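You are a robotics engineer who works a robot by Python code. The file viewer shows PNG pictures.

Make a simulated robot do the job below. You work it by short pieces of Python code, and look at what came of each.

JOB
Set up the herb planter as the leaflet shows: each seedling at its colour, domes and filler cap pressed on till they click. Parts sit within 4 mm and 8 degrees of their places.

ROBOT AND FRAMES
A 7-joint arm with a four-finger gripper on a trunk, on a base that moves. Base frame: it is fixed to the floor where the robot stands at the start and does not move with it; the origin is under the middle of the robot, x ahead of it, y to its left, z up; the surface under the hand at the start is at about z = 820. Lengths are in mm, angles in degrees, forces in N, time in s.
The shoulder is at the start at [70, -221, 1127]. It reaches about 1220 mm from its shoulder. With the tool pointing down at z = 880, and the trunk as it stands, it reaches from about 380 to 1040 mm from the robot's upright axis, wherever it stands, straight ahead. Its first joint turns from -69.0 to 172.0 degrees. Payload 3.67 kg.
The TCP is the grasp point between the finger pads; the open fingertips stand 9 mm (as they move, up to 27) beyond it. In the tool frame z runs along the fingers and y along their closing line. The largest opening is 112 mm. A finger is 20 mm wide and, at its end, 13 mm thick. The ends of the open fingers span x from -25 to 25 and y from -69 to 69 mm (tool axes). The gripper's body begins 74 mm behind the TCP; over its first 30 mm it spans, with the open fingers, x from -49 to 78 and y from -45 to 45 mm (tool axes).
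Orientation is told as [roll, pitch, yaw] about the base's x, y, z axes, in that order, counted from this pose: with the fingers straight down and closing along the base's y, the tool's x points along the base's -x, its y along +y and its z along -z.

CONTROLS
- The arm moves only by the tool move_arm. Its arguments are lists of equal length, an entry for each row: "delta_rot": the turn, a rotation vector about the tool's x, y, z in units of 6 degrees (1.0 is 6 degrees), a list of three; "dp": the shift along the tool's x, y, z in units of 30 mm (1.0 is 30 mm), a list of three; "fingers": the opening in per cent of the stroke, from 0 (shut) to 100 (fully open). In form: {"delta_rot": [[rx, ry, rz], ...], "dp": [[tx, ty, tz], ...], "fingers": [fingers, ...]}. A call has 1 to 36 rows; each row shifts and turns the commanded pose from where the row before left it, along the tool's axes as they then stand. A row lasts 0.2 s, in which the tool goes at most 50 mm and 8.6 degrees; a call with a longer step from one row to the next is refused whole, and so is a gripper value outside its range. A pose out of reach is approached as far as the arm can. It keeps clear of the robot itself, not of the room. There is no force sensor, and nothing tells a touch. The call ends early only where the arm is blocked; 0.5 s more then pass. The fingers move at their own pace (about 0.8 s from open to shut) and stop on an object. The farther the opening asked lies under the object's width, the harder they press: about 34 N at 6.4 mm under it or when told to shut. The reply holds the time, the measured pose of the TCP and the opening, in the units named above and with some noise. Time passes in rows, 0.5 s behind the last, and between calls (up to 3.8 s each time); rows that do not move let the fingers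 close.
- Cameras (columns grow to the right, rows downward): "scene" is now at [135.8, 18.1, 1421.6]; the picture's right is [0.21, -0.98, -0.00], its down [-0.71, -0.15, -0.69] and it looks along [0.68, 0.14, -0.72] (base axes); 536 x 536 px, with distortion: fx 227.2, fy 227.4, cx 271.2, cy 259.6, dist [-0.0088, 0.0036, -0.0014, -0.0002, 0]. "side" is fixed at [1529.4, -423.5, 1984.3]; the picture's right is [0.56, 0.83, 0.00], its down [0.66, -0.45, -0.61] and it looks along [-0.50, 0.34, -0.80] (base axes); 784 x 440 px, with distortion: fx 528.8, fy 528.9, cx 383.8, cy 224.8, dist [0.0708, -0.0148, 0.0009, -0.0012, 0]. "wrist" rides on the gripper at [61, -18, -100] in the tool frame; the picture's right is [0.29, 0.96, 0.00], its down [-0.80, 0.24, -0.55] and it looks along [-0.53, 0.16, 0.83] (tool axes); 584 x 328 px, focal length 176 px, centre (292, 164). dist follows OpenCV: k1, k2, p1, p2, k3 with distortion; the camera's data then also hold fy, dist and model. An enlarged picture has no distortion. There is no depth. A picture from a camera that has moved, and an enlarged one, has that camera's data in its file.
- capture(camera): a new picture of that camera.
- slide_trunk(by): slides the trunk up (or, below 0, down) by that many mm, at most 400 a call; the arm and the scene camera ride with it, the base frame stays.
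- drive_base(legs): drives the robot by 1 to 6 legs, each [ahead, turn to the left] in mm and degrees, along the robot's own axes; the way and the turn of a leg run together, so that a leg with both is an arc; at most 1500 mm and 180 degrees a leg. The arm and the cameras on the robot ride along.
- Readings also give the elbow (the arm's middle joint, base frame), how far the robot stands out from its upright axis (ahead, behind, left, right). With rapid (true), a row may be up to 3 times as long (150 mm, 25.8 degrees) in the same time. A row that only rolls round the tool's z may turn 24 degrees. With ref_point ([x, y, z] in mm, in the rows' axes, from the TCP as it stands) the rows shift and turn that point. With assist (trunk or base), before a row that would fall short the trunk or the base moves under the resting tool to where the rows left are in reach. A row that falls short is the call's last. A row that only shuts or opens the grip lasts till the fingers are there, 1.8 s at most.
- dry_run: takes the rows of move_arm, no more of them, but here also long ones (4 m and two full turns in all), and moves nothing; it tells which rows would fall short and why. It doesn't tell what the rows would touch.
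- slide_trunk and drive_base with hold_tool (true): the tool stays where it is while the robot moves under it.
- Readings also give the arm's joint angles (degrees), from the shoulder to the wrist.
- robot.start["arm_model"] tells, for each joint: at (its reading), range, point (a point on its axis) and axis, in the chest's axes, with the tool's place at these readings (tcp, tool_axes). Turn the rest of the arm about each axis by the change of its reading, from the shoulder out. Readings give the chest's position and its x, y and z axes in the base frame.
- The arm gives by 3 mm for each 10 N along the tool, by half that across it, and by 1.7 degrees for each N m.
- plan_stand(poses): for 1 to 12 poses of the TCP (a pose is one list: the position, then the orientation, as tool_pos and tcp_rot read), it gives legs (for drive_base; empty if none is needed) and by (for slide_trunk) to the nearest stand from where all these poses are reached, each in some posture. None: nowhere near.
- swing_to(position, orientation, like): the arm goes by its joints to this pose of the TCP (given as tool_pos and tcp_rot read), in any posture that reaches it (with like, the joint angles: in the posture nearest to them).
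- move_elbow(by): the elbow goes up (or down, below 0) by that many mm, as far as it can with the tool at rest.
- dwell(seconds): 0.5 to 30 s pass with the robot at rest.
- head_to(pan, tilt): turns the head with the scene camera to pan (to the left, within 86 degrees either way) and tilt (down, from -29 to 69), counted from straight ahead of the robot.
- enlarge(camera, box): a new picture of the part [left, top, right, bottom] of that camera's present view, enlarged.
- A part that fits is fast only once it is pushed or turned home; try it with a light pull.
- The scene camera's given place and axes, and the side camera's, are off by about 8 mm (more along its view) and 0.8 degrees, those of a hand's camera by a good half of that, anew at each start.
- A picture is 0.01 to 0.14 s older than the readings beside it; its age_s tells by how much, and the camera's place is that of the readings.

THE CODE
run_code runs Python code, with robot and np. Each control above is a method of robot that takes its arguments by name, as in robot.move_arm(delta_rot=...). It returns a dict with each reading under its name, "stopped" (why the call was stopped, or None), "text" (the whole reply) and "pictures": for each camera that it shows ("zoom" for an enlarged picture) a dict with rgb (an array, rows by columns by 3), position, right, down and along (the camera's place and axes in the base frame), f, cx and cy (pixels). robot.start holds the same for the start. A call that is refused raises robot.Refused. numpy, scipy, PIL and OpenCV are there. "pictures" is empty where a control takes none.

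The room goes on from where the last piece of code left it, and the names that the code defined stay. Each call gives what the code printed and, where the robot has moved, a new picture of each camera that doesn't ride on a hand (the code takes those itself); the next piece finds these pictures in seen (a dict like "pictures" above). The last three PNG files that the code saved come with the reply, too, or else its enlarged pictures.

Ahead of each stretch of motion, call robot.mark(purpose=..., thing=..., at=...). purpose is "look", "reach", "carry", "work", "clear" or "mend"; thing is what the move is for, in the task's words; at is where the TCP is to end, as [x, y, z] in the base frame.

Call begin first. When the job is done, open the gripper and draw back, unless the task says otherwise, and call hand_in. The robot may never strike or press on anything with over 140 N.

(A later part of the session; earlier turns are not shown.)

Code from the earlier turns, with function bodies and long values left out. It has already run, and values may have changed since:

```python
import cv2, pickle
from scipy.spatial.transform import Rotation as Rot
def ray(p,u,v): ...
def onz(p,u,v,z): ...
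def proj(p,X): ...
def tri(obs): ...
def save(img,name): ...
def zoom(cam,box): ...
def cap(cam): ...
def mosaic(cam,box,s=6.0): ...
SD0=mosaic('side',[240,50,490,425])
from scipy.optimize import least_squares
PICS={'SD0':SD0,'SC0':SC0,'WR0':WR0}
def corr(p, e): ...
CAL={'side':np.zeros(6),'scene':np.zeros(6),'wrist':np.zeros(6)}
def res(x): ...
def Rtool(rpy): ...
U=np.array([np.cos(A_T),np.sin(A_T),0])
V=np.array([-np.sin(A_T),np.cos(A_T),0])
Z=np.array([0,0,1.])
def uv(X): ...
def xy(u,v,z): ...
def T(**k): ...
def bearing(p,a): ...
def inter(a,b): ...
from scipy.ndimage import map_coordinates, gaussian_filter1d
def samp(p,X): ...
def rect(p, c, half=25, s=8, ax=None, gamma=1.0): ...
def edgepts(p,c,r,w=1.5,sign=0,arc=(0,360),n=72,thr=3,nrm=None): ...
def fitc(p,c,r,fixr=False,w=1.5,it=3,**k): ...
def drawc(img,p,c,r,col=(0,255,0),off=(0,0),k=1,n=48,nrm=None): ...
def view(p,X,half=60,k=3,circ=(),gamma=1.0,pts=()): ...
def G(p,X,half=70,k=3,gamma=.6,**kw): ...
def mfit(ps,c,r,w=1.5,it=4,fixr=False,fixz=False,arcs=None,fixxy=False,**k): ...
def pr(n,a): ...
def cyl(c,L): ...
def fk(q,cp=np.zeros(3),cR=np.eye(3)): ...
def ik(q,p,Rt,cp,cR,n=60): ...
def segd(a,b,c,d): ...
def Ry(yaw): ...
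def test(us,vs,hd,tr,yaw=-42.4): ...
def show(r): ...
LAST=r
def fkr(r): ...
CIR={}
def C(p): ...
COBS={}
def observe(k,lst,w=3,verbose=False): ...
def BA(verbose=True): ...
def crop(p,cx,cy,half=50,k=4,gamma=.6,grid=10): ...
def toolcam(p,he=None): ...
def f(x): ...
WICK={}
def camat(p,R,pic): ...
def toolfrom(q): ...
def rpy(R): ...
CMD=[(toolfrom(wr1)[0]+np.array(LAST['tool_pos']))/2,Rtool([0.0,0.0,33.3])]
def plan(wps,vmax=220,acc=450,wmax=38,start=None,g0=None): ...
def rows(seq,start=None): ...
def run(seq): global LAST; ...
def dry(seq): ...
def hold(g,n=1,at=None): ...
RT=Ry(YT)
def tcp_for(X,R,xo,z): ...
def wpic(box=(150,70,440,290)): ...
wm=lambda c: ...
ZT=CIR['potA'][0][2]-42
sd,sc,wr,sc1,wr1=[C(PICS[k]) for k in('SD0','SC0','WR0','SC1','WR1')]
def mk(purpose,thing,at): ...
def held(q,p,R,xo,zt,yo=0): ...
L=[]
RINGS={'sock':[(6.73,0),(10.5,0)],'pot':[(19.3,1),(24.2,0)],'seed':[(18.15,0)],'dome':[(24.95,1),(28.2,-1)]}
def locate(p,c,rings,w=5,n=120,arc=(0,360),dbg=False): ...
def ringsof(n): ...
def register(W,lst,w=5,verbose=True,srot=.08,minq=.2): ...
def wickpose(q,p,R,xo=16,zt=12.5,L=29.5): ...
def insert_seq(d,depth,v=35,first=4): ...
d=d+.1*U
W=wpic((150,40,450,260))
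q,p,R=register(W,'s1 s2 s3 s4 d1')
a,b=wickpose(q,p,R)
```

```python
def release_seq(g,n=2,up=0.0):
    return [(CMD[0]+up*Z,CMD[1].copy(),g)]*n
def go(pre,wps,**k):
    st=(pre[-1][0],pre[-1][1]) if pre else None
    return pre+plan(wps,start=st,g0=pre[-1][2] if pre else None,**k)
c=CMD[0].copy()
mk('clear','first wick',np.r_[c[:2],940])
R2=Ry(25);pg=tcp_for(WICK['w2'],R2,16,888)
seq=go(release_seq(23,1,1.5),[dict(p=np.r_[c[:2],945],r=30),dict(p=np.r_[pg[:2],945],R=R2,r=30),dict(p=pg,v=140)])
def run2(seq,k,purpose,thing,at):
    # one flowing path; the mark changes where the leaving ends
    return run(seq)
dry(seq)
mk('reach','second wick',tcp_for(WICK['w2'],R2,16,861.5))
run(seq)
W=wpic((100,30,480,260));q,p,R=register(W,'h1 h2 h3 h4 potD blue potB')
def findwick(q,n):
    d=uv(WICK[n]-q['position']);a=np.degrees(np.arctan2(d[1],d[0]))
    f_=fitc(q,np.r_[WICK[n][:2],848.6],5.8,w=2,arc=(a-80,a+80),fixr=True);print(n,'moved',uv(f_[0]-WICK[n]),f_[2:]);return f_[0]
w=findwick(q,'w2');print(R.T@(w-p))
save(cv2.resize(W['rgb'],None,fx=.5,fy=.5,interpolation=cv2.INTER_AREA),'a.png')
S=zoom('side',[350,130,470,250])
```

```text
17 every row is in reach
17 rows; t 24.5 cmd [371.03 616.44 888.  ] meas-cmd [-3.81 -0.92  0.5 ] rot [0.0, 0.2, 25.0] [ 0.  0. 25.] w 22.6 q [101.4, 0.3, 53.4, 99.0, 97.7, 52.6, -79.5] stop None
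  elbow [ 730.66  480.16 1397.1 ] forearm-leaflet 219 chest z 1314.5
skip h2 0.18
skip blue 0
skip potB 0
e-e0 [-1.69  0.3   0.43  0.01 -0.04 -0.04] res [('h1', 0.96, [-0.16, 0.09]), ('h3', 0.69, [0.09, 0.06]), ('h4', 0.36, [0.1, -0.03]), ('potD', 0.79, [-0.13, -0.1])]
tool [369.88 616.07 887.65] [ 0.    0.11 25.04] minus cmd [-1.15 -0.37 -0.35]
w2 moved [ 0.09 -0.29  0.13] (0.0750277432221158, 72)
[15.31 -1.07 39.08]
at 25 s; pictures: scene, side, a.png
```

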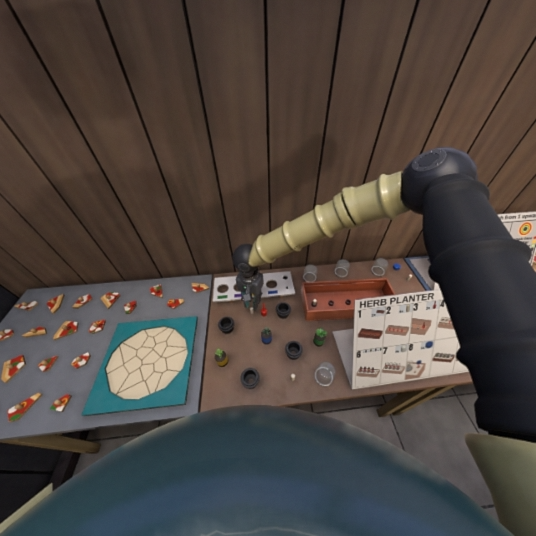

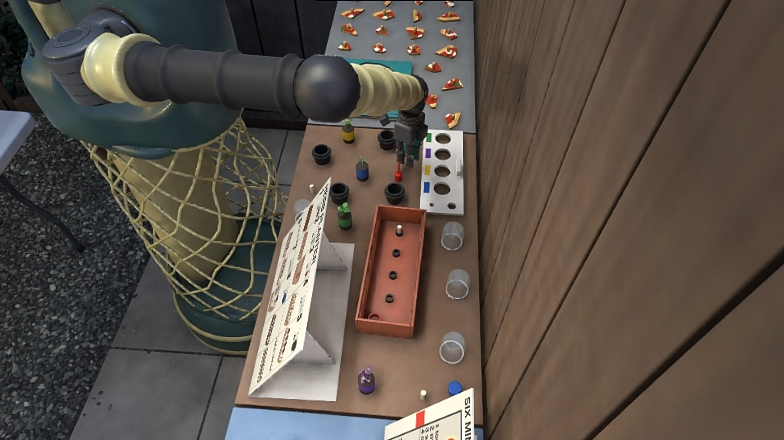

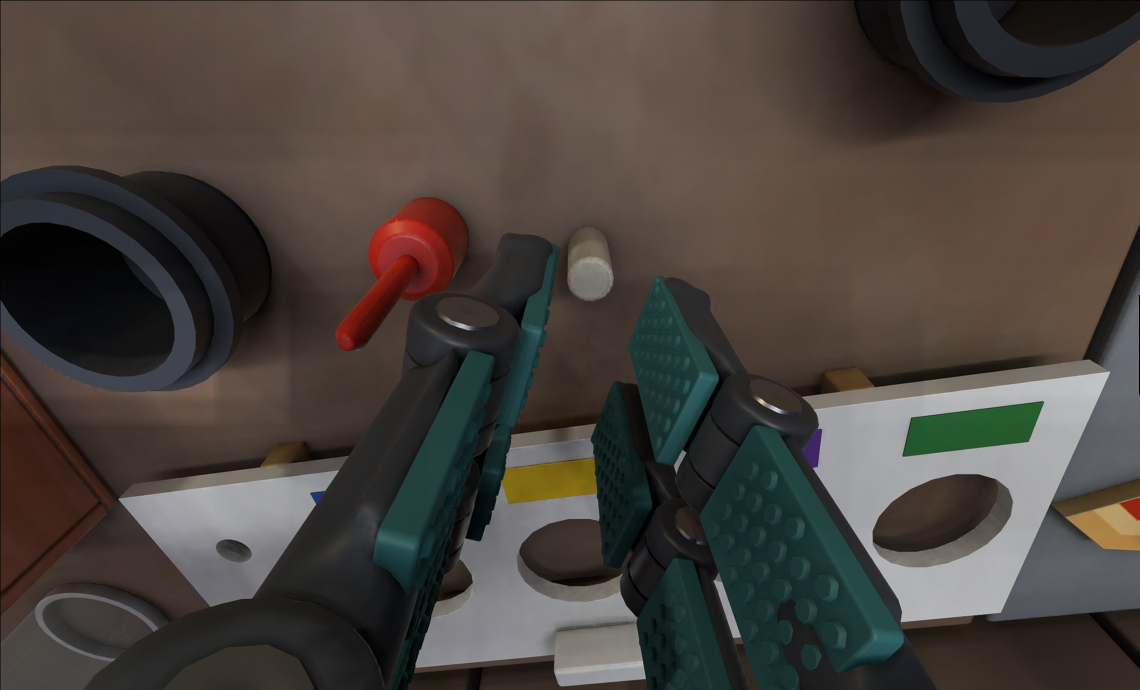

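```python
def addpic(name,W):
    PICS[name]=W
    for n,px in W['seen'].items(): COBS.setdefault(n,{})[name]=px
addpic('WR4',W)
CMD[0]=p.copy()
g=tcp_for(w,R2,16,861.5)
mk('reach','second wick',g)
seq=plan([dict(p=g+12*Z,v=70,r=8),dict(p=g,v=70)]);seq+=hold(7,2,seq[-1])
run(seq)
pp=tcp_for(CIR['s2'][0],RT,16,882)
mk('carry','second wick',tcp_for(CIR['s2'][0],RT,16,867))
seq=plan([dict(p=np.r_[g[:2],962],r=18),dict(p=np.r_[pp[:2],958],R=RT,r=45),dict(p=pp,v=130)])
run(seq)
W=wpic((150,40,450,270));q,p,R=register(W,'s2 s3 s4 d1 d2');a,b=wickpose(q,p,R);print('need',uv(CIR['s2'][0]-b))
save(view(q,b+8*Z,250,1.7,circ=[(a,5.8),(b,5.8),(CIR['s2'][0],6.73)],gamma=.6),'a.png')
```

```text
5 rows; t 26.4 cmd [371.12 616.15 861.5 ] meas-cmd [-2.49 -1.42  1.  ] rot [0.0, 0.0, 25.0] [ 0.  0. 25.] w 12.1 q [99.6, -0.4, 52.3, 97.7, 96.3, 51.6, -79.2] stop None
  elbow [ 724.25  480.74 1379.4 ] forearm-leaflet 206 chest z 1314.5
18 rows; t 30.5 cmd [694.02 602.4  882.  ] meas-cmd [-2.84  0.54  3.2 ] rot [-0.1, 0.0, -42.1] [  0.     0.   -42.36] w 12.1 q [108.3, 26.4, 39.4, 105.9, 97.7, 45.8, -35.7] stop None
  elbow [ 939.24  358.12 1438.7 ] forearm-leaflet 135 chest z 1314.5
skip d1 0
e-e0 [-1.06  1.16  1.52 -0.   -0.04 -0.01] res [('s2', 0.51, [-0.05, -0.03]), ('s3', 0.59, [-0.07, 0.01]), ('s4', 0.7, [-0.02, -0.02]), ('d2', 0.68, [0.04, 0.32])]
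tool [693.86 602.13 884.46] [ -0.11  -0.01 -42.17] minus cmd [-0.16 -0.27  2.46]
wick top [15.32 -0.41 13.3 ] (0.10080627238175088, 54) bot [15.91 -0.51 41.2 ] (0.038338167760474384, 65)
need [ 0.09  0.92 -8.9 ]
at 30 s; pictures: scene, side, a.png
```

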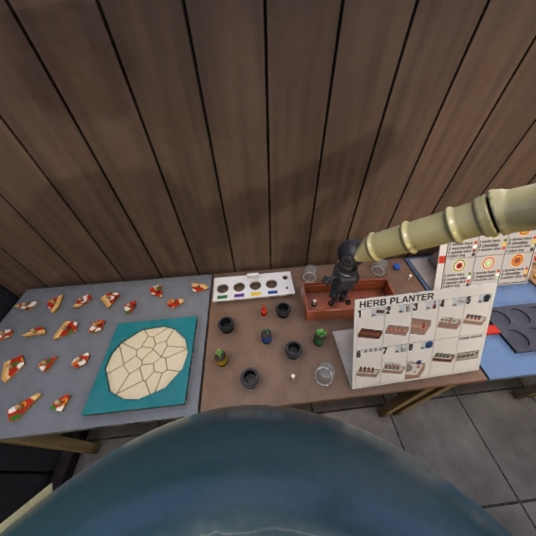

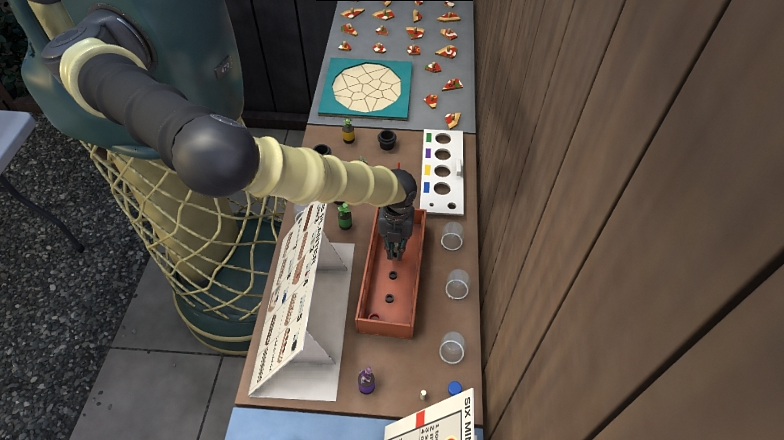

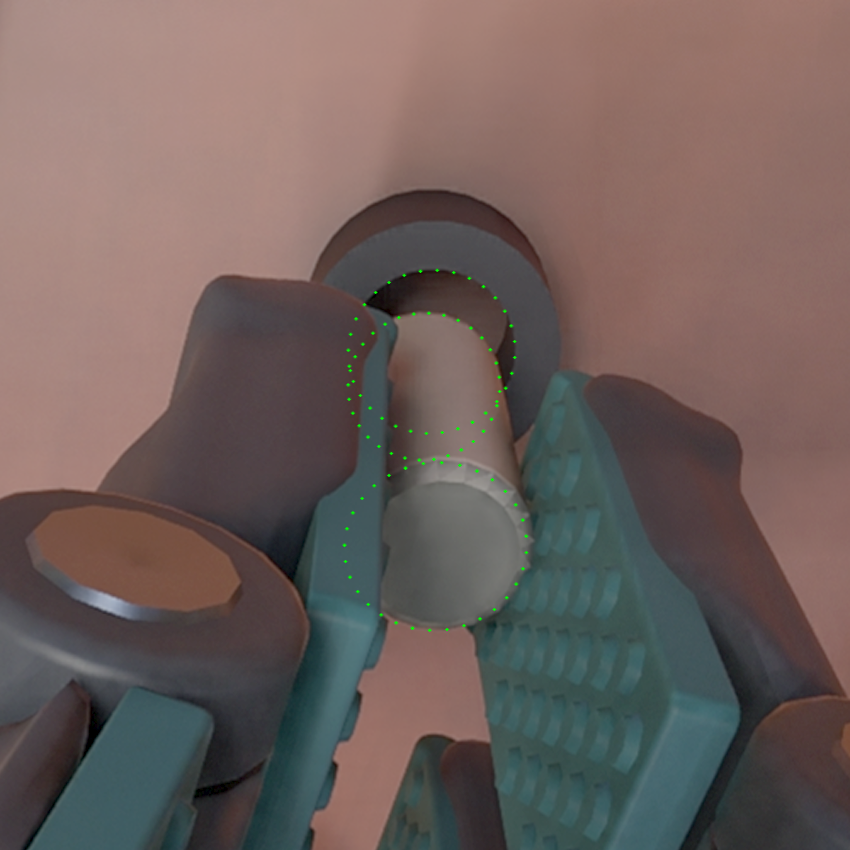

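```python
addpic('WR5',W)
CMD[0]=p.copy()
d=CIR['s2'][0]-b+.3*U+.2*V
run(insert_seq(d,p[2]-866.2))
W=wpic((150,40,450,270));q,p,R=register(W,'s2 s3 s4 d2');a,b=wickpose(q,p,R);print('top z',a[2]+.8)
save(view(q,b+8*Z,170,2,circ=[(a,5.8),(CIR['s2'][0],6.73)],gamma=.6),'a.png')
```

```text
4 rows; t 31.4 cmd [694.25 603.25 866.2 ] meas-cmd [-2.33  0.68  1.9 ] rot [-0.3, 0.1, -42.0] [  0.     0.   -42.36] w 12.1 q [106.8, 25.9, 39.2, 104.7, 97.3, 45.2, -36.1] stop None
  elbow [ 937.55  361.14 1427.2 ] forearm-leaflet 128 chest z 1315.5
e-e0 [-1.6   0.99 -0.01 -0.02 -0.03 -0.01] res [('s2', 0.27, [0.01, 0.07]), ('s3', 0.53, [-0.12, -0.04]), ('s4', 0.84, [-0.11, 0.05]), ('d2', 0.67, [-0.01, 0.23])]
tool [693.4  603.71 868.76] [ -0.31   0.09 -42.02] minus cmd [-0.85  0.47  2.56]
wick top [15.42 -0.37 13.3 ] (0.09247819723855244, 52) bot [13.91 -0.62 41.2 ] (0.21667177582949737, 68)
top z 856.2891635753559
at 31 s; pictures: scene, side, a.png
```

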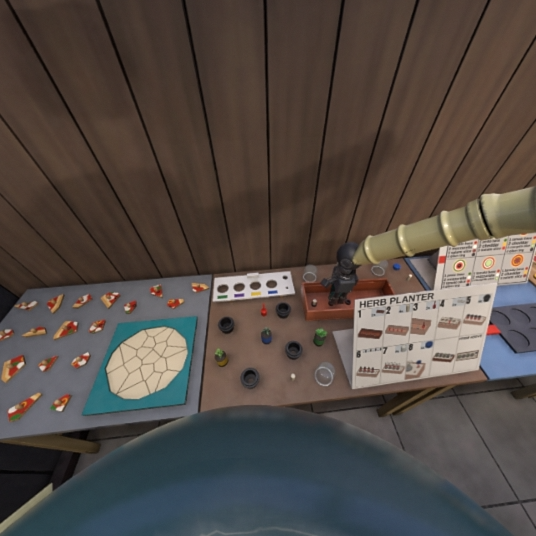

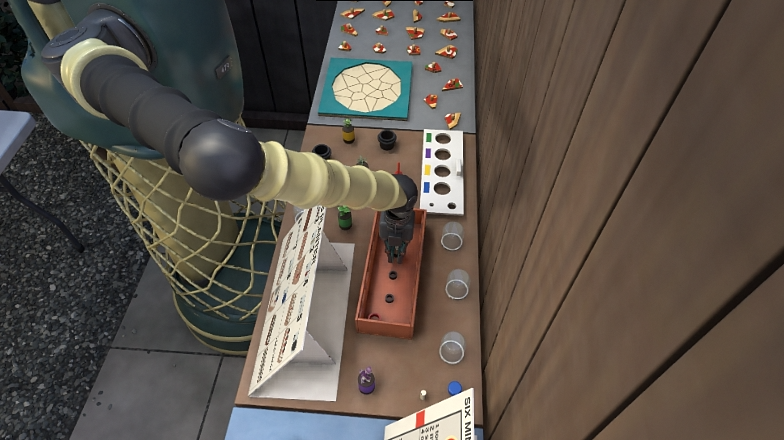

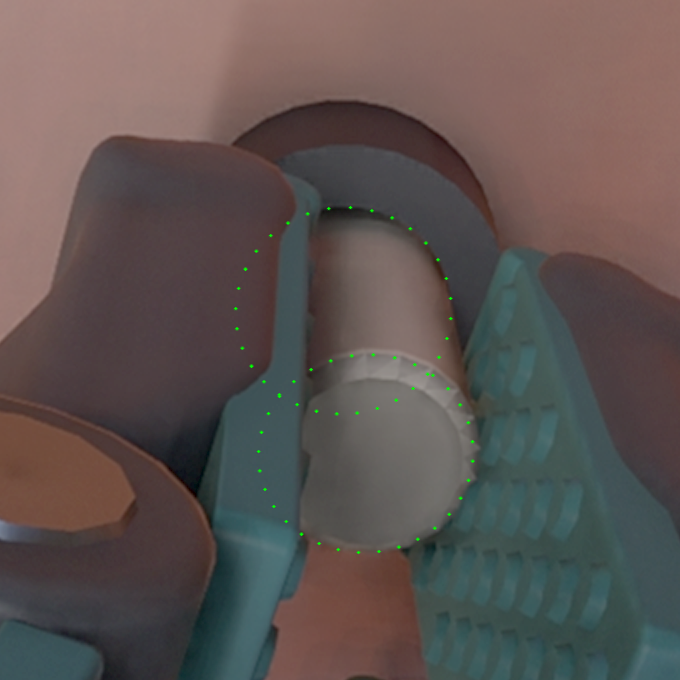

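```python
def panel(a,b,c,d,n=25):
    s,t=np.meshgrid(np.linspace(0,1,n),np.linspace(0,1,n));s=s[...,None];t=t[...,None]
    return ((1-t)*((1-s)*a+s*b)+t*((1-s)*c+s*d)).reshape(-1,3)
lb1=onz(sc1,940,864,ZT);lb2=onz(sd,55,2068,ZT);print(uv(lb1),uv(lb2))
g1=onz(sd,643,1321,ZT);g2=onz(sd,573,1882,ZT);print('gussets',uv(g1),uv(g2))
lt1=xy(650,450,1085);lt2=xy(1071,457,1085)
OBST=np.vstack([panel(lt1,lt2,lb1,lb2),panel(xy(1116,760,1087),xy(1530,760,1087),xy(1116,600,ZT),xy(1530,600,ZT))])
def check(seq,verbose=True):
    q=np.array(LAST['joint angles']);cp=np.array(LAST['chest position']);cR=np.array(LAST['chest axes']).T
    mf=mh=mw=1e9
    for p,R,g in seq:
        q,e=ik(q,p,R,cp,cR);_,_,pts,_=fk(q,cp,cR)
        a,b=pts[3],pts[5];t=np.clip((OBST-a)@(b-a)/((b-a)@(b-a)),0,1)
        mf=min(mf,(np.linalg.norm(OBST-a-t[:,None]*(b-a),axis=1)-58+13*np.sin(np.pi*t)).min())
        L=(OBST-p)@R
        for lo,hi in (([-52,-48,-230],[52,48,-74]),([0,-45,-150],[90,10,-74]),([-27,-g/2-22,-74],[27,g/2+22,27])):
            mh=min(mh,np.linalg.norm(np.maximum(0,np.maximum(np.array(lo)-L,L-np.array(hi))),axis=1).min())
            cs=np.array([[x,y,z] for x in(lo[0],hi[0]) for y in(lo[1],hi[1]) for z in(lo[2],hi[2])])@R.T+p
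            mw=min(mw,837-(cs@V).max())
        mw=min(mw,837-pts[5]@V-58)
    if verbose: print('clear: forearm',round(mf),'hand',round(mh),'wall',round(mw),'q',q.round(0),'err',round(e,1))
    return mf,mh,mw
c=CMD[0].copy()
mk('clear','second wick',np.r_[c[:2],915])
run(go(release_seq(24,1,1.5),[dict(p=np.r_[c[:2],915],v=150)]))
pg=tcp_for(WICK['w3'],RT,16,888)
seq=plan([dict(p=np.r_[c[:2],955],r=35),dict(p=xy(535,560,960),r=90),dict(p=np.r_[pg[:2],945],r=40),dict(p=pg,v=140)])
print(check(seq));dry(seq)
```

```text
[656.38 299.19 819.58] [1073.04  305.12  819.58]
gussets [733.92 481.29 819.58] [986.64 485.73 819.58]
5 rows; t 32.8 cmd [694.25 603.25 915.  ] meas-cmd [-1.66  0.97 -1.3 ] rot [-0.1, -0.1, -42.2] [  0.     0.   -42.36] w 24.3 q [110.7, 27.4, 40.2, 107.2, 99.3, 47.6, -36.6] stop None
  elbow [ 946.53  346.65 1456.2 ] forearm-leaflet 151 chest z 1315.9
clear: forearm 102 hand 66 wall 176 q [109.  11.  40. 137.  66.  46.  24.] err 0.0
(np.float64(101.89847576737829), np.float64(65.62317625396199), np.float64(175.74810621805386))
14 every row is in reach
at 33 s; pictures: scene, side
```

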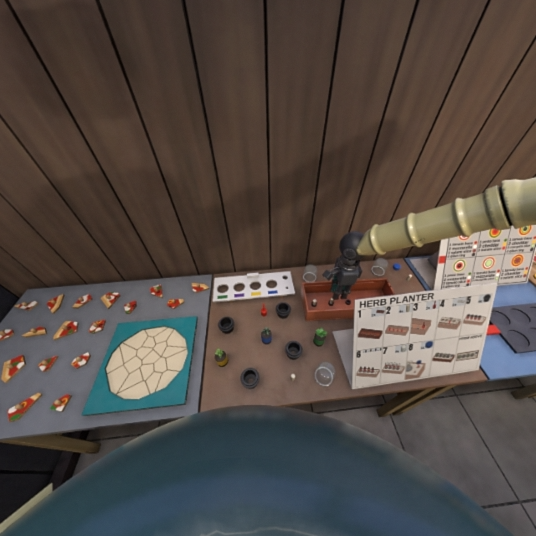

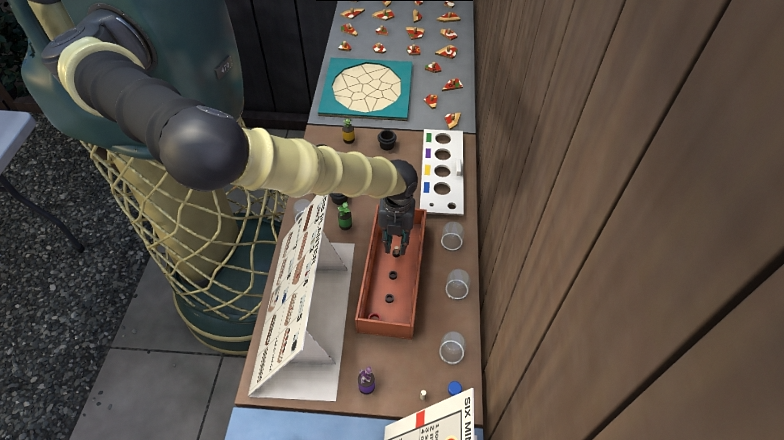

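```python
w_=cap('wrist');w_['cam']='wrist';print(uv(toolfrom(C(w_))[0])-uv(CMD[0]))
mk('reach','third wick',tcp_for(WICK['w3'],RT,16,861.5))
run(seq)
W=wpic((100,30,480,260));q,p,R=register(W,'potC d4 green')
w=findwick(q,'w3');print(R.T@(w-p))
save(cv2.resize(W['rgb'],None,fx=.5,fy=.5,interpolation=cv2.INTER_AREA),'a.png')
```

```text
[-0.3   0.61 -0.73]
14 rows; t 36.0 cmd [495.72 347.95 888.  ] meas-cmd [ 0.    0.99 -0.7 ] rot [-0.1, -0.1, -42.3] [  0.     0.   -42.36] w 24.3 q [108.3, 10.8, 40.4, 137.1, 66.3, 46.3, 23.2] stop None
  elbow [ 820.47  431.59 1450.  ] forearm-leaflet 153 chest z 1316.7
e-e0 [ 0.33  0.97  0.12 -0.    0.01  0.01] res [('potC', 0.75, [-0.21, 0.0]), ('d4', 0.63, [0.05, 0.06]), ('green', 0.22, [1.58, -1.01])]
tool [496.46 349.56 887.78] [ -0.05  -0.04 -42.28] minus cmd [ 0.74  1.6  -0.22]
w3 moved [-0.1  -0.02 -0.21] (0.04921502784083698, 72)
[16.78 -1.61 39.17]
at 36 s; pictures: scene, side, a.png
```

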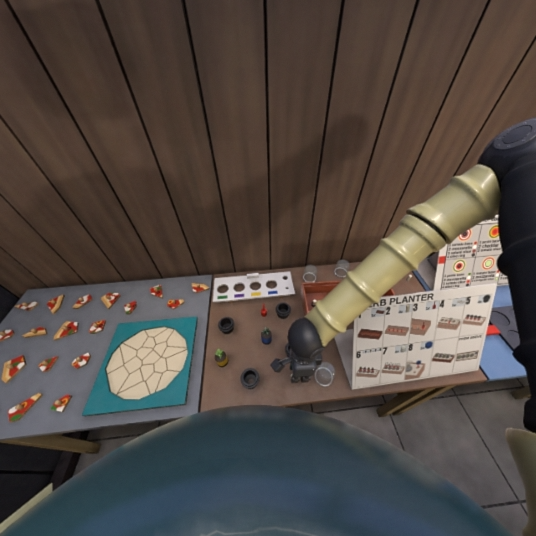

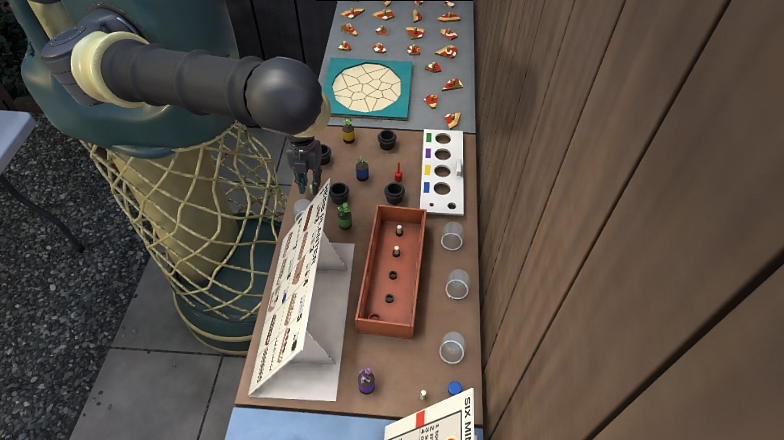

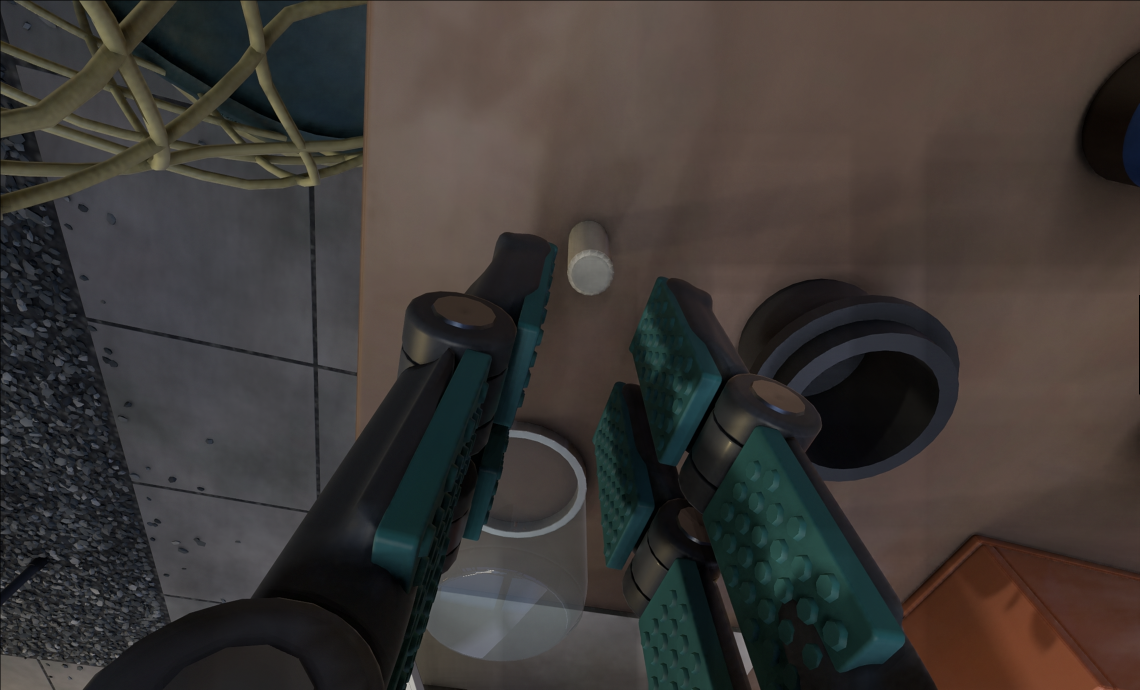

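```python
W['seen'].pop('green',None);addpic('WR6',W)
CMD[0]=p.copy()
g=tcp_for(w,RT,16,861)
mk('reach','third wick',g)
seq=plan([dict(p=g+12*Z,v=70,r=8),dict(p=g,v=70)]);seq+=hold(7,2,seq[-1])
run(seq)
pp=tcp_for(CIR['s3'][0],RT,16,881)
mk('carry','third wick',tcp_for(CIR['s3'][0],RT,16,867))
seq=plan([dict(p=np.r_[g[:2],955],r=45),dict(p=xy(530,570,962),r=100),dict(p=np.r_[pp[:2],950],r=45),dict(p=pp,v=130)])
m=check(seq);assert min(m)>25
run(seq)
W=wpic((150,40,450,270));q,p,R=register(W,'s3 s4 d2 d3');a,b=wickpose(q,p,R);print('need',uv(CIR['s3'][0]-b))
save(view(q,b+8*Z,250,1.7,circ=[(a,5.8),(b,5.8),(CIR['s3'][0],6.73)],gamma=.6),'a.png')
```

```text
5 rows; t 37.8 cmd [495.62 347.93 861.  ] meas-cmd [-0.66 -2.32 -1.  ] rot [-0.1, -0.1, -42.2] [  0.     0.   -42.36] w 11.9 q [105.0, 10.2, 39.1, 135.6, 62.5, 46.7, 25.1] stop None
  elbow [ 816.59  442.37 1423.8 ] forearm-leaflet 136 chest z 1316.7
clear: forearm 74 hand 69 wall 180 q [110.  31.  35. 104. 100.  44. -43.] err 0.0
17 rows; t 41.8 cmd [761.89 598.6  881.  ] meas-cmd [-2.06 -2.64  0.6 ] rot [-0.1, -0.1, -42.3] [  0.     0.   -42.36] w 11.9 q [109.3, 31.4, 36.7, 104.9, 98.6, 45.4, -42.5] stop None
  elbow [ 974.9   327.21 1437.2 ] forearm-leaflet 123 chest z 1314.4
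skip d3 0.17
e-e0 [-1.26  0.94  0.09 -0.02 -0.02 -0.01] res [('s3', 0.54, [0.01, 0.05]), ('s4', 0.6, [-0.11, -0.05]), ('d2', 0.57, [0.02, 0.1])]
tool [760.37 595.23 881.32] [ -0.08  -0.12 -42.3 ] minus cmd [-1.53 -3.37  0.32]
wick top [14.12  0.75 13.3 ] (0.22287117099423837, 48) bot [15.02  0.43 41.2 ] (0.049302844157197434, 69)
need [ 0.44  3.07 -5.73]
at 42 s; pictures: scene, side, a.png
```

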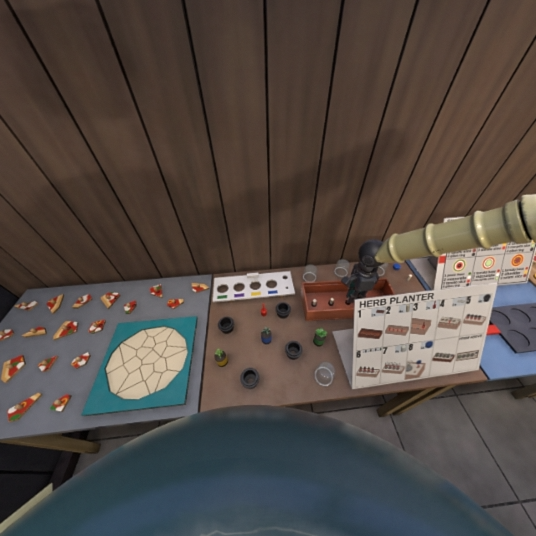

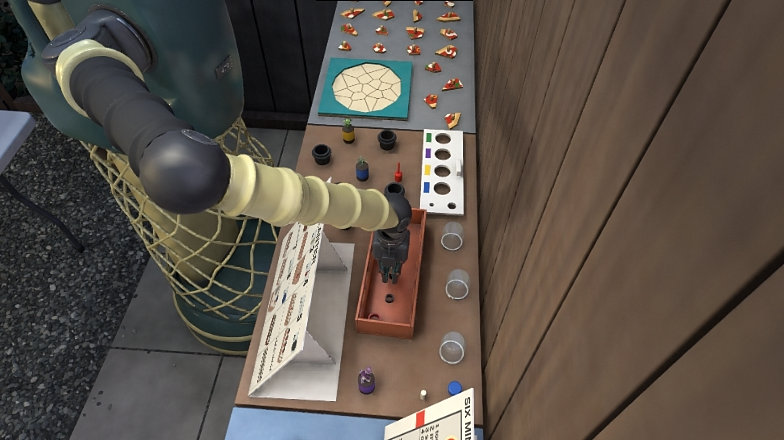

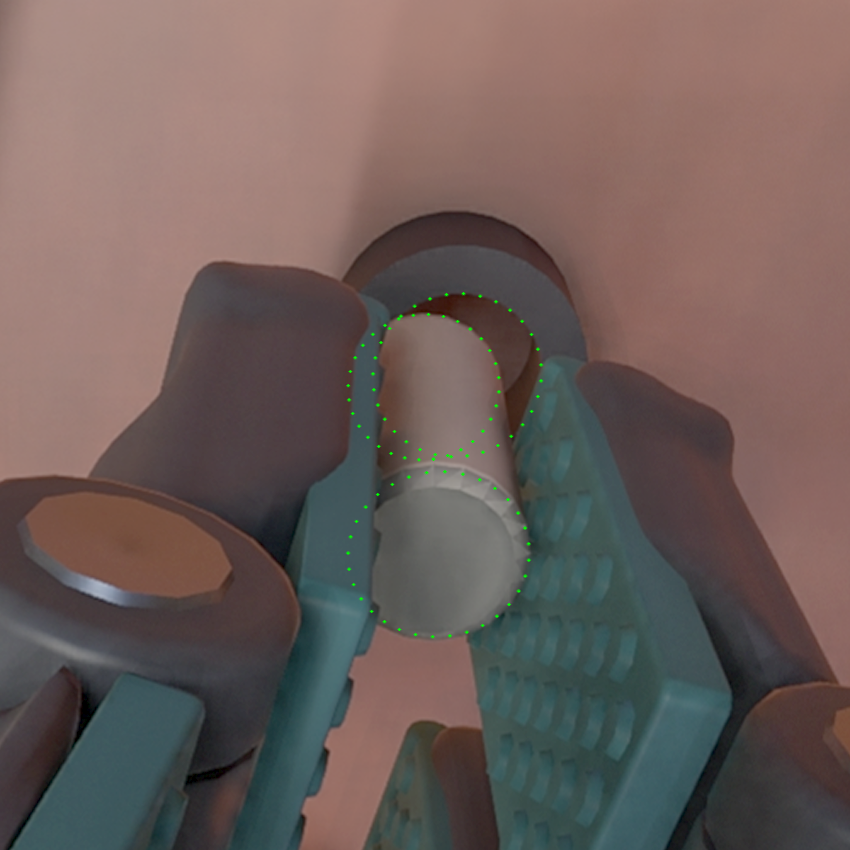

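```python
addpic('WR7',W)
CMD[0]=p.copy()
a,b=wickpose(q,p,R,15.5,11.2)
d=CIR['s3'][0]-b+.3*U;print(uv(d))
run(insert_seq(d,p[2]-864.5,first=2.5))
W=wpic((150,40,450,270));q,p,R=register(W,'s3 s4 d2');a,b=wickpose(q,p,R,15.5,11.2);print('top z',a[2]+.8)
save(view(q,b+8*Z,170,2,circ=[(a,5.8),(CIR['s3'][0],6.73)],gamma=.6),'a.png')
```

```text
wick top [14.45  0.26 12.  ] (0.04513543424884192, 58) bot [15.4   0.24 39.9 ] (0.04455618689063279, 69)
[ 1.14  3.24 -7.03]
4 rows; t 42.9 cmd [761.5  598.47 864.5 ] meas-cmd [-2.36  1.83  0.7 ] rot [-0.3, 0.2, -42.2] [  0.     0.   -42.36] w 11.9 q [107.6, 30.9, 36.7, 103.2, 98.5, 44.7, -43.2] stop None
  elbow [ 972.86  331.61 1425.6 ] forearm-leaflet 117 chest z 1314.5
e-e0 [-1.61  1.38  0.7  -0.01 -0.03 -0.01] res [('s3', 0.35, [-0.06, 0.07]), ('s4', 0.56, [-0.05, -0.05]), ('d2', 0.33, [0.01, 0.49])]
tool [761.96 599.42 865.13] [ -0.28   0.11 -42.2 ] minus cmd [0.46 0.95 0.63]
wick top [14.63  0.36 12.  ] (0.0995903263262985, 59) bot [13.49 -0.89 39.9 ] (0.24598437837400455, 58)
top z 853.961584249485
at 43 s; pictures: scene, side, a.png
```

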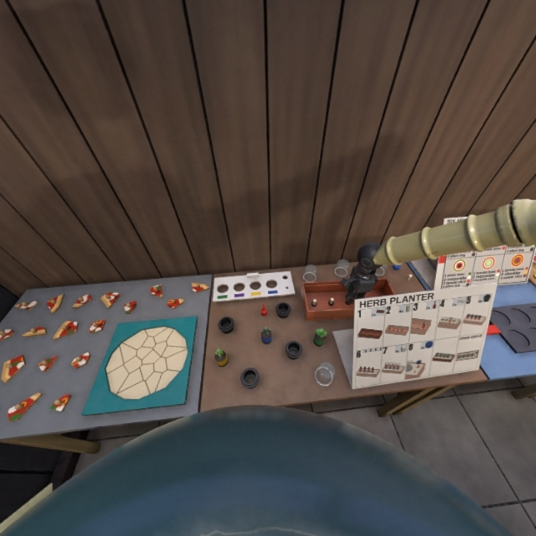

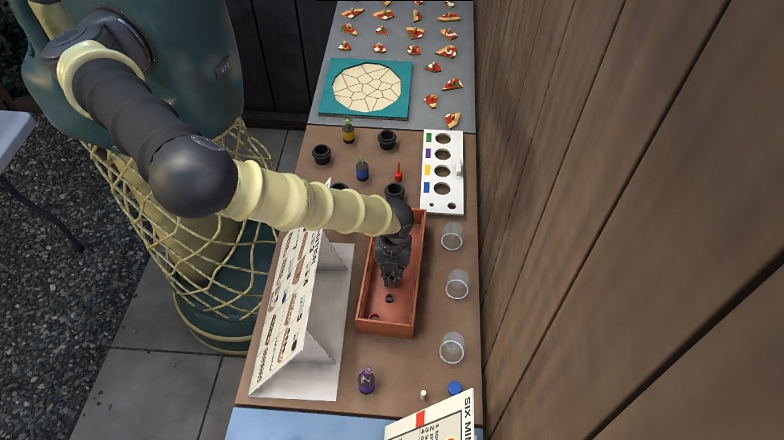

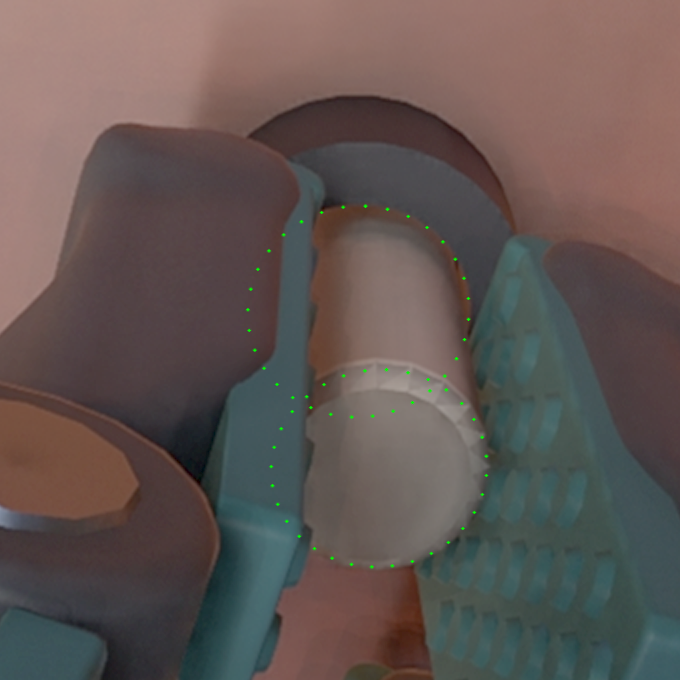

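```python
c=CMD[0].copy()
mk('clear','third wick',np.r_[c[:2],915])
run(go(release_seq(24,1,.5),[dict(p=np.r_[c[:2],915],v=150)]))
pg=tcp_for(WICK['w4'],RT,-16,888)
seq=plan([dict(p=np.r_[c[:2],950],r=30),dict(p=np.r_[pg[:2],950],r=40),dict(p=pg,v=140)])
m=check(seq);dry(seq);assert min(m)>22
mk('reach','fourth wick',tcp_for(WICK['w4'],RT,-16,861.5))
run(seq)
W=wpic((100,30,480,260))
save(cv2.resize(W['rgb'],None,fx=.5,fy=.5,interpolation=cv2.INTER_AREA),'a.png')
q,p,R=register(W,'purple d3')
w=findwick(q,'w4');print(R.T@(w-p))
```

```text
5 rows; t 44.5 cmd [761.5  598.47 915.  ] meas-cmd [-0.02  1.8  -0.2 ] rot [0.3, 0.1, -42.2] [  0.     0.   -42.36] w 24.0 q [111.8, 32.6, 37.6, 105.8, 100.3, 47.3, -43.9] stop None
  elbow [ 978.89  313.3  1454.4 ] forearm-leaflet 143 chest z 1314.4
clear: forearm 55 hand 31 wall 91 q [101.  40.  42.  72. 114.  56. -83.] err 0.0
12 every row is in reach
12 rows; t 47.4 cmd [1030.78  687.77  888.  ] meas-cmd [-1.91  4.26 -1.3 ] rot [0.2, 0.1, -42.2] [  0.     0.   -42.36] w 24.0 q [100.8, 39.4, 42.6, 71.9, 114.2, 55.3, -83.3] stop None
  elbow [1022.78  283.54 1368.5 ] forearm-leaflet 145 chest z 1315.1
e-e0 [-2.43  0.46  1.71 -0.01 -0.02 -0.03] res [('purple', 0.24, [-0.85, -0.11]), ('d3', 0.46, [-0.04, 0.12])]
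tool [1031.82  689.37  885.2 ] [  0.19   0.09 -42.19] minus cmd [ 1.04  1.61 -2.8 ]
w4 moved [-0.42  0.42 -0.18] (0.04858410849402661, 72)
[-14.66  -1.43  36.57]
at 47 s; pictures: scene, side, a.png
```

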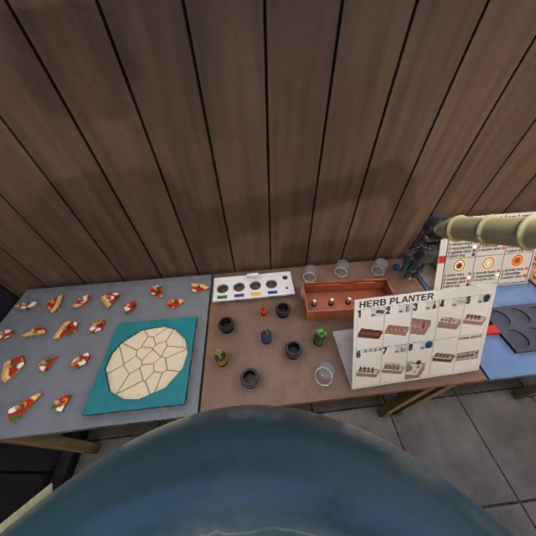

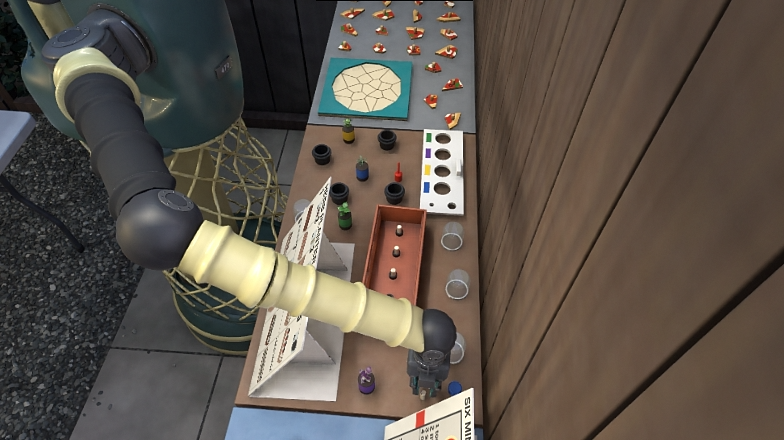

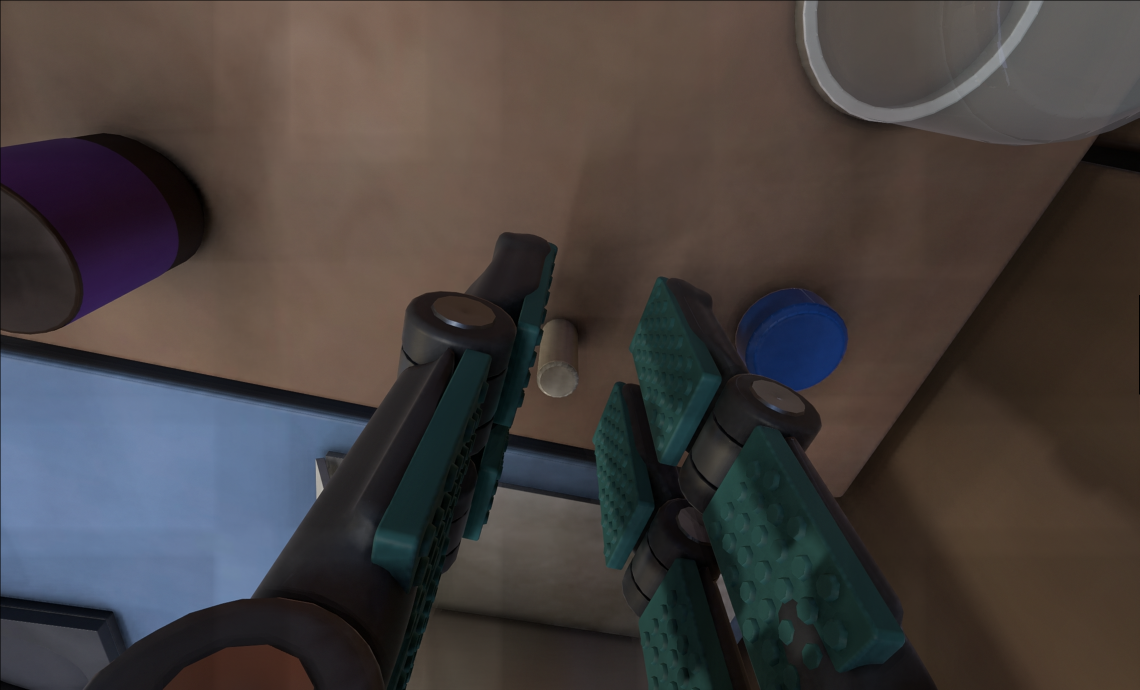

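```python
W8=W;addpic('WR8',W)
CMD[0]=p.copy()
g=tcp_for(w,RT,-15,861.5)
mk('reach','fourth wick',g)
seq=plan([dict(p=g+12*Z,v=70,r=8),dict(p=g,v=70)]);seq+=hold(7,2,seq[-1])
run(seq)
pp=tcp_for(CIR['s4'][0],RT,-15,882)
mk('carry','fourth wick',tcp_for(CIR['s4'][0],RT,-15,867))
seq=plan([dict(p=np.r_[g[:2],958],r=40),dict(p=np.r_[pp[:2],955],r=40),dict(p=pp,v=130)])
m=check(seq);assert min(m)>22
run(seq)
W=wpic((150,40,450,270));q,p,R=register(W,'s4 d3')
S=mosaic('side',[330,270,460,343])
top=p+R@[-15,0,13.3];bot=p+R@[-15,0,41.2];sd=C(SD0);S['e']=SD0['e'];sq=C(S)
cc=[(top,5.8),(bot,5.8),(CIR['s4'][0],6.73),(CIR['s4'][0],10.5)]
save(np.hstack([view(q,bot+8*Z,160,2.5,circ=cc,gamma=.6),view(sq,bot,80,5,circ=cc,gamma=.6)]),'a.png')
```

```text
5 rows; t 49.5 cmd [1031.36  688.14  861.5 ] meas-cmd [-3.13  1.68  0.7 ] rot [0.2, 0.2, -42.2] [  0.     0.   -42.36] w 12.0 q [98.8, 39.0, 42.8, 70.9, 114.1, 54.0, -83.5] stop None
  elbow [1019.11  290.09 1351.  ] forearm-leaflet 129 chest z 1315.1
clear: forearm 48 hand 30 wall 91 q [109.  35.  36. 103.  99.  46. -47.] err 0.0
13 rows; t 52.6 cmd [798.88 596.55 882.  ] meas-cmd [-1.94  0.9   2.  ] rot [0.0, 0.2, -42.2] [  0.     0.   -42.36] w 12.0 q [109.1, 34.7, 36.9, 103.1, 99.3, 46.4, -47.3] stop None
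  elbow [ 994.04  302.16 1433.1 ] forearm-leaflet 122 chest z 1315.5
skip d3 0.08
e-e0 [ 3.34  2.33  0.19 -0.02  0.03  0.  ] res [('s4', 0.25, [-0.15, -0.25])]
tool [798.18 601.87 884.42] [  0.07   0.14 -42.24] minus cmd [-0.7   5.32  2.42]
at 53 s; pictures: scene, side, a.png
```

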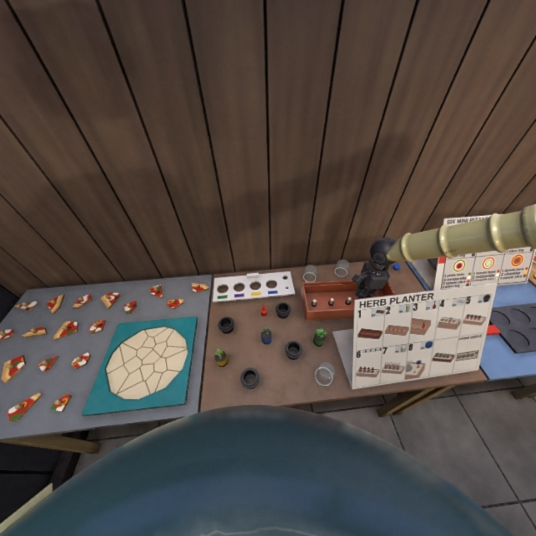

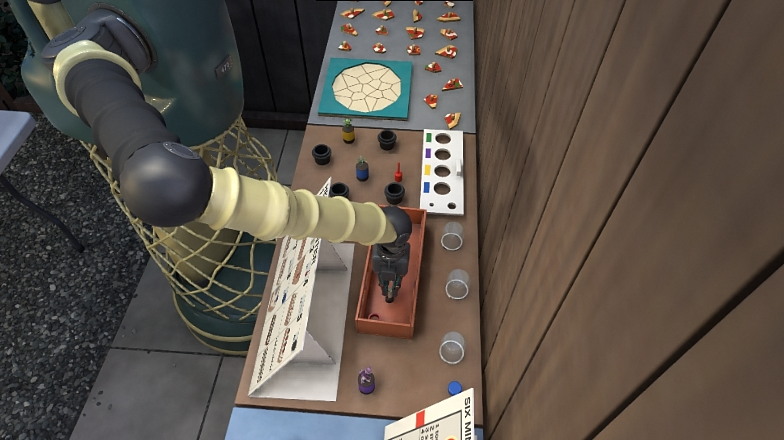

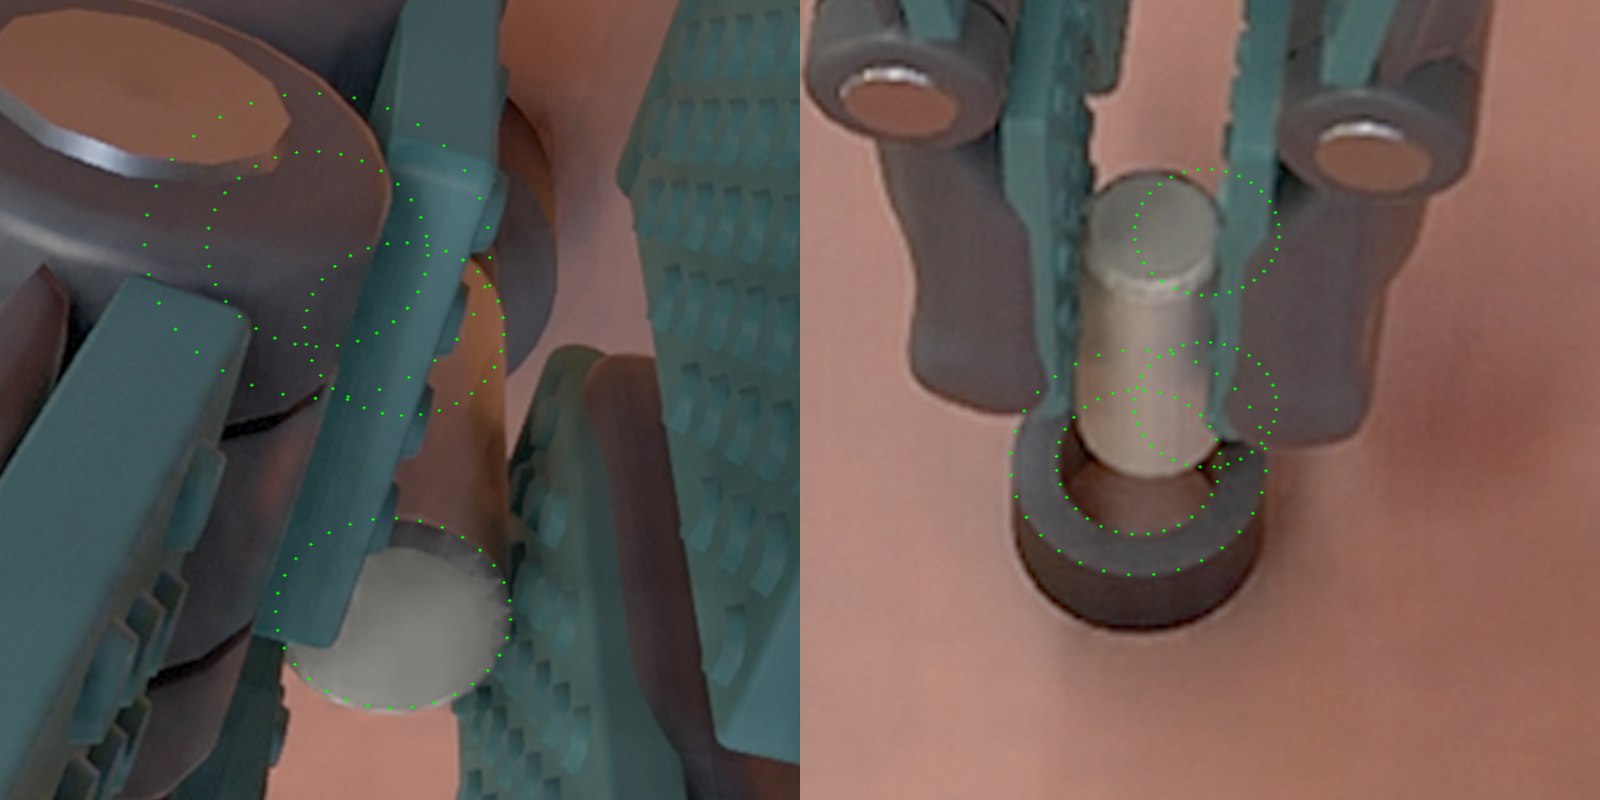

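```python
def joint(W,items,srot=.08,fixed=()):
    """items: list of (pic, kind, centre-fn, r, arc); generic edge fit is done by the caller."""
base=corr(W,CAL['wrist']);W['e']=np.zeros(6);q=C(W);p,R=toolfrom(q);print(uv(p),uv(LAST['tool_pos']))
sb=fitc(sq,xy(813.5,597,843),5.8,w=2,arc=(-60,60),fixr=True);st_=fitc(sq,xy(813.5,597,871),5.8,w=2,arc=(110,250),fixr=True)
print('side bot',uv(sb[0]),sb[2:],'top',uv(st_[0]),st_[2:])
so=fitc(sq,CIR['s4'][0],10.5,w=1,arc=(-100,100),fixr=True);si=fitc(sq,CIR['s4'][0],6.73,w=1,arc=(-70,70),fixr=True);print('side sock',uv(so[0]),uv(si[0]))
wo=fitc(q,CIR['s4'][0]-U+V,10.5,w=2.5,arc=(45,120),fixr=True,thr=1);print('wrist sock',uv(wo[0]),wo[2:])
wt=fitc(q,p+R@[-15,0,13.3],5.8,w=1.5,arc=(-70,100),fixr=True);print('wrist top',uv(wt[0]),wt[2:],R.T@(wt[0]-p))
save(np.hstack([view(q,bot+8*Z,160,2.5,circ=[(wo[0],10.5),(wo[0]-9*Z,10.5),(wt[0],5.8)],gamma=.6),view(sq,bot,80,5,circ=[(sb[0],5.8),(st_[0],5.8)],gamma=.6)]),'a.png')
save(cv2.resize(W['rgb'],None,fx=.5,fy=.5,interpolation=cv2.INTER_AREA),'b.png')
```

```text
[796.95 598.71 882.52] [796.95 597.46 884.  ]
side bot [814.19 596.79 843.  ] (0.05439385357262427, 72) top [813.35 596.88 871.  ] (0.06680467915728316, 66)
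side sock [813.94 595.79 834.36] [813.97 595.81 834.36]
wrist sock [812.19 596.71 834.36] (0.03308159021889523, 68)
wrist top [812.24 597.83 869.19] (0.09773908992947078, 69) [-15.34  -0.07  13.3 ]
at 53 s; pictures: a.png, b.png
```

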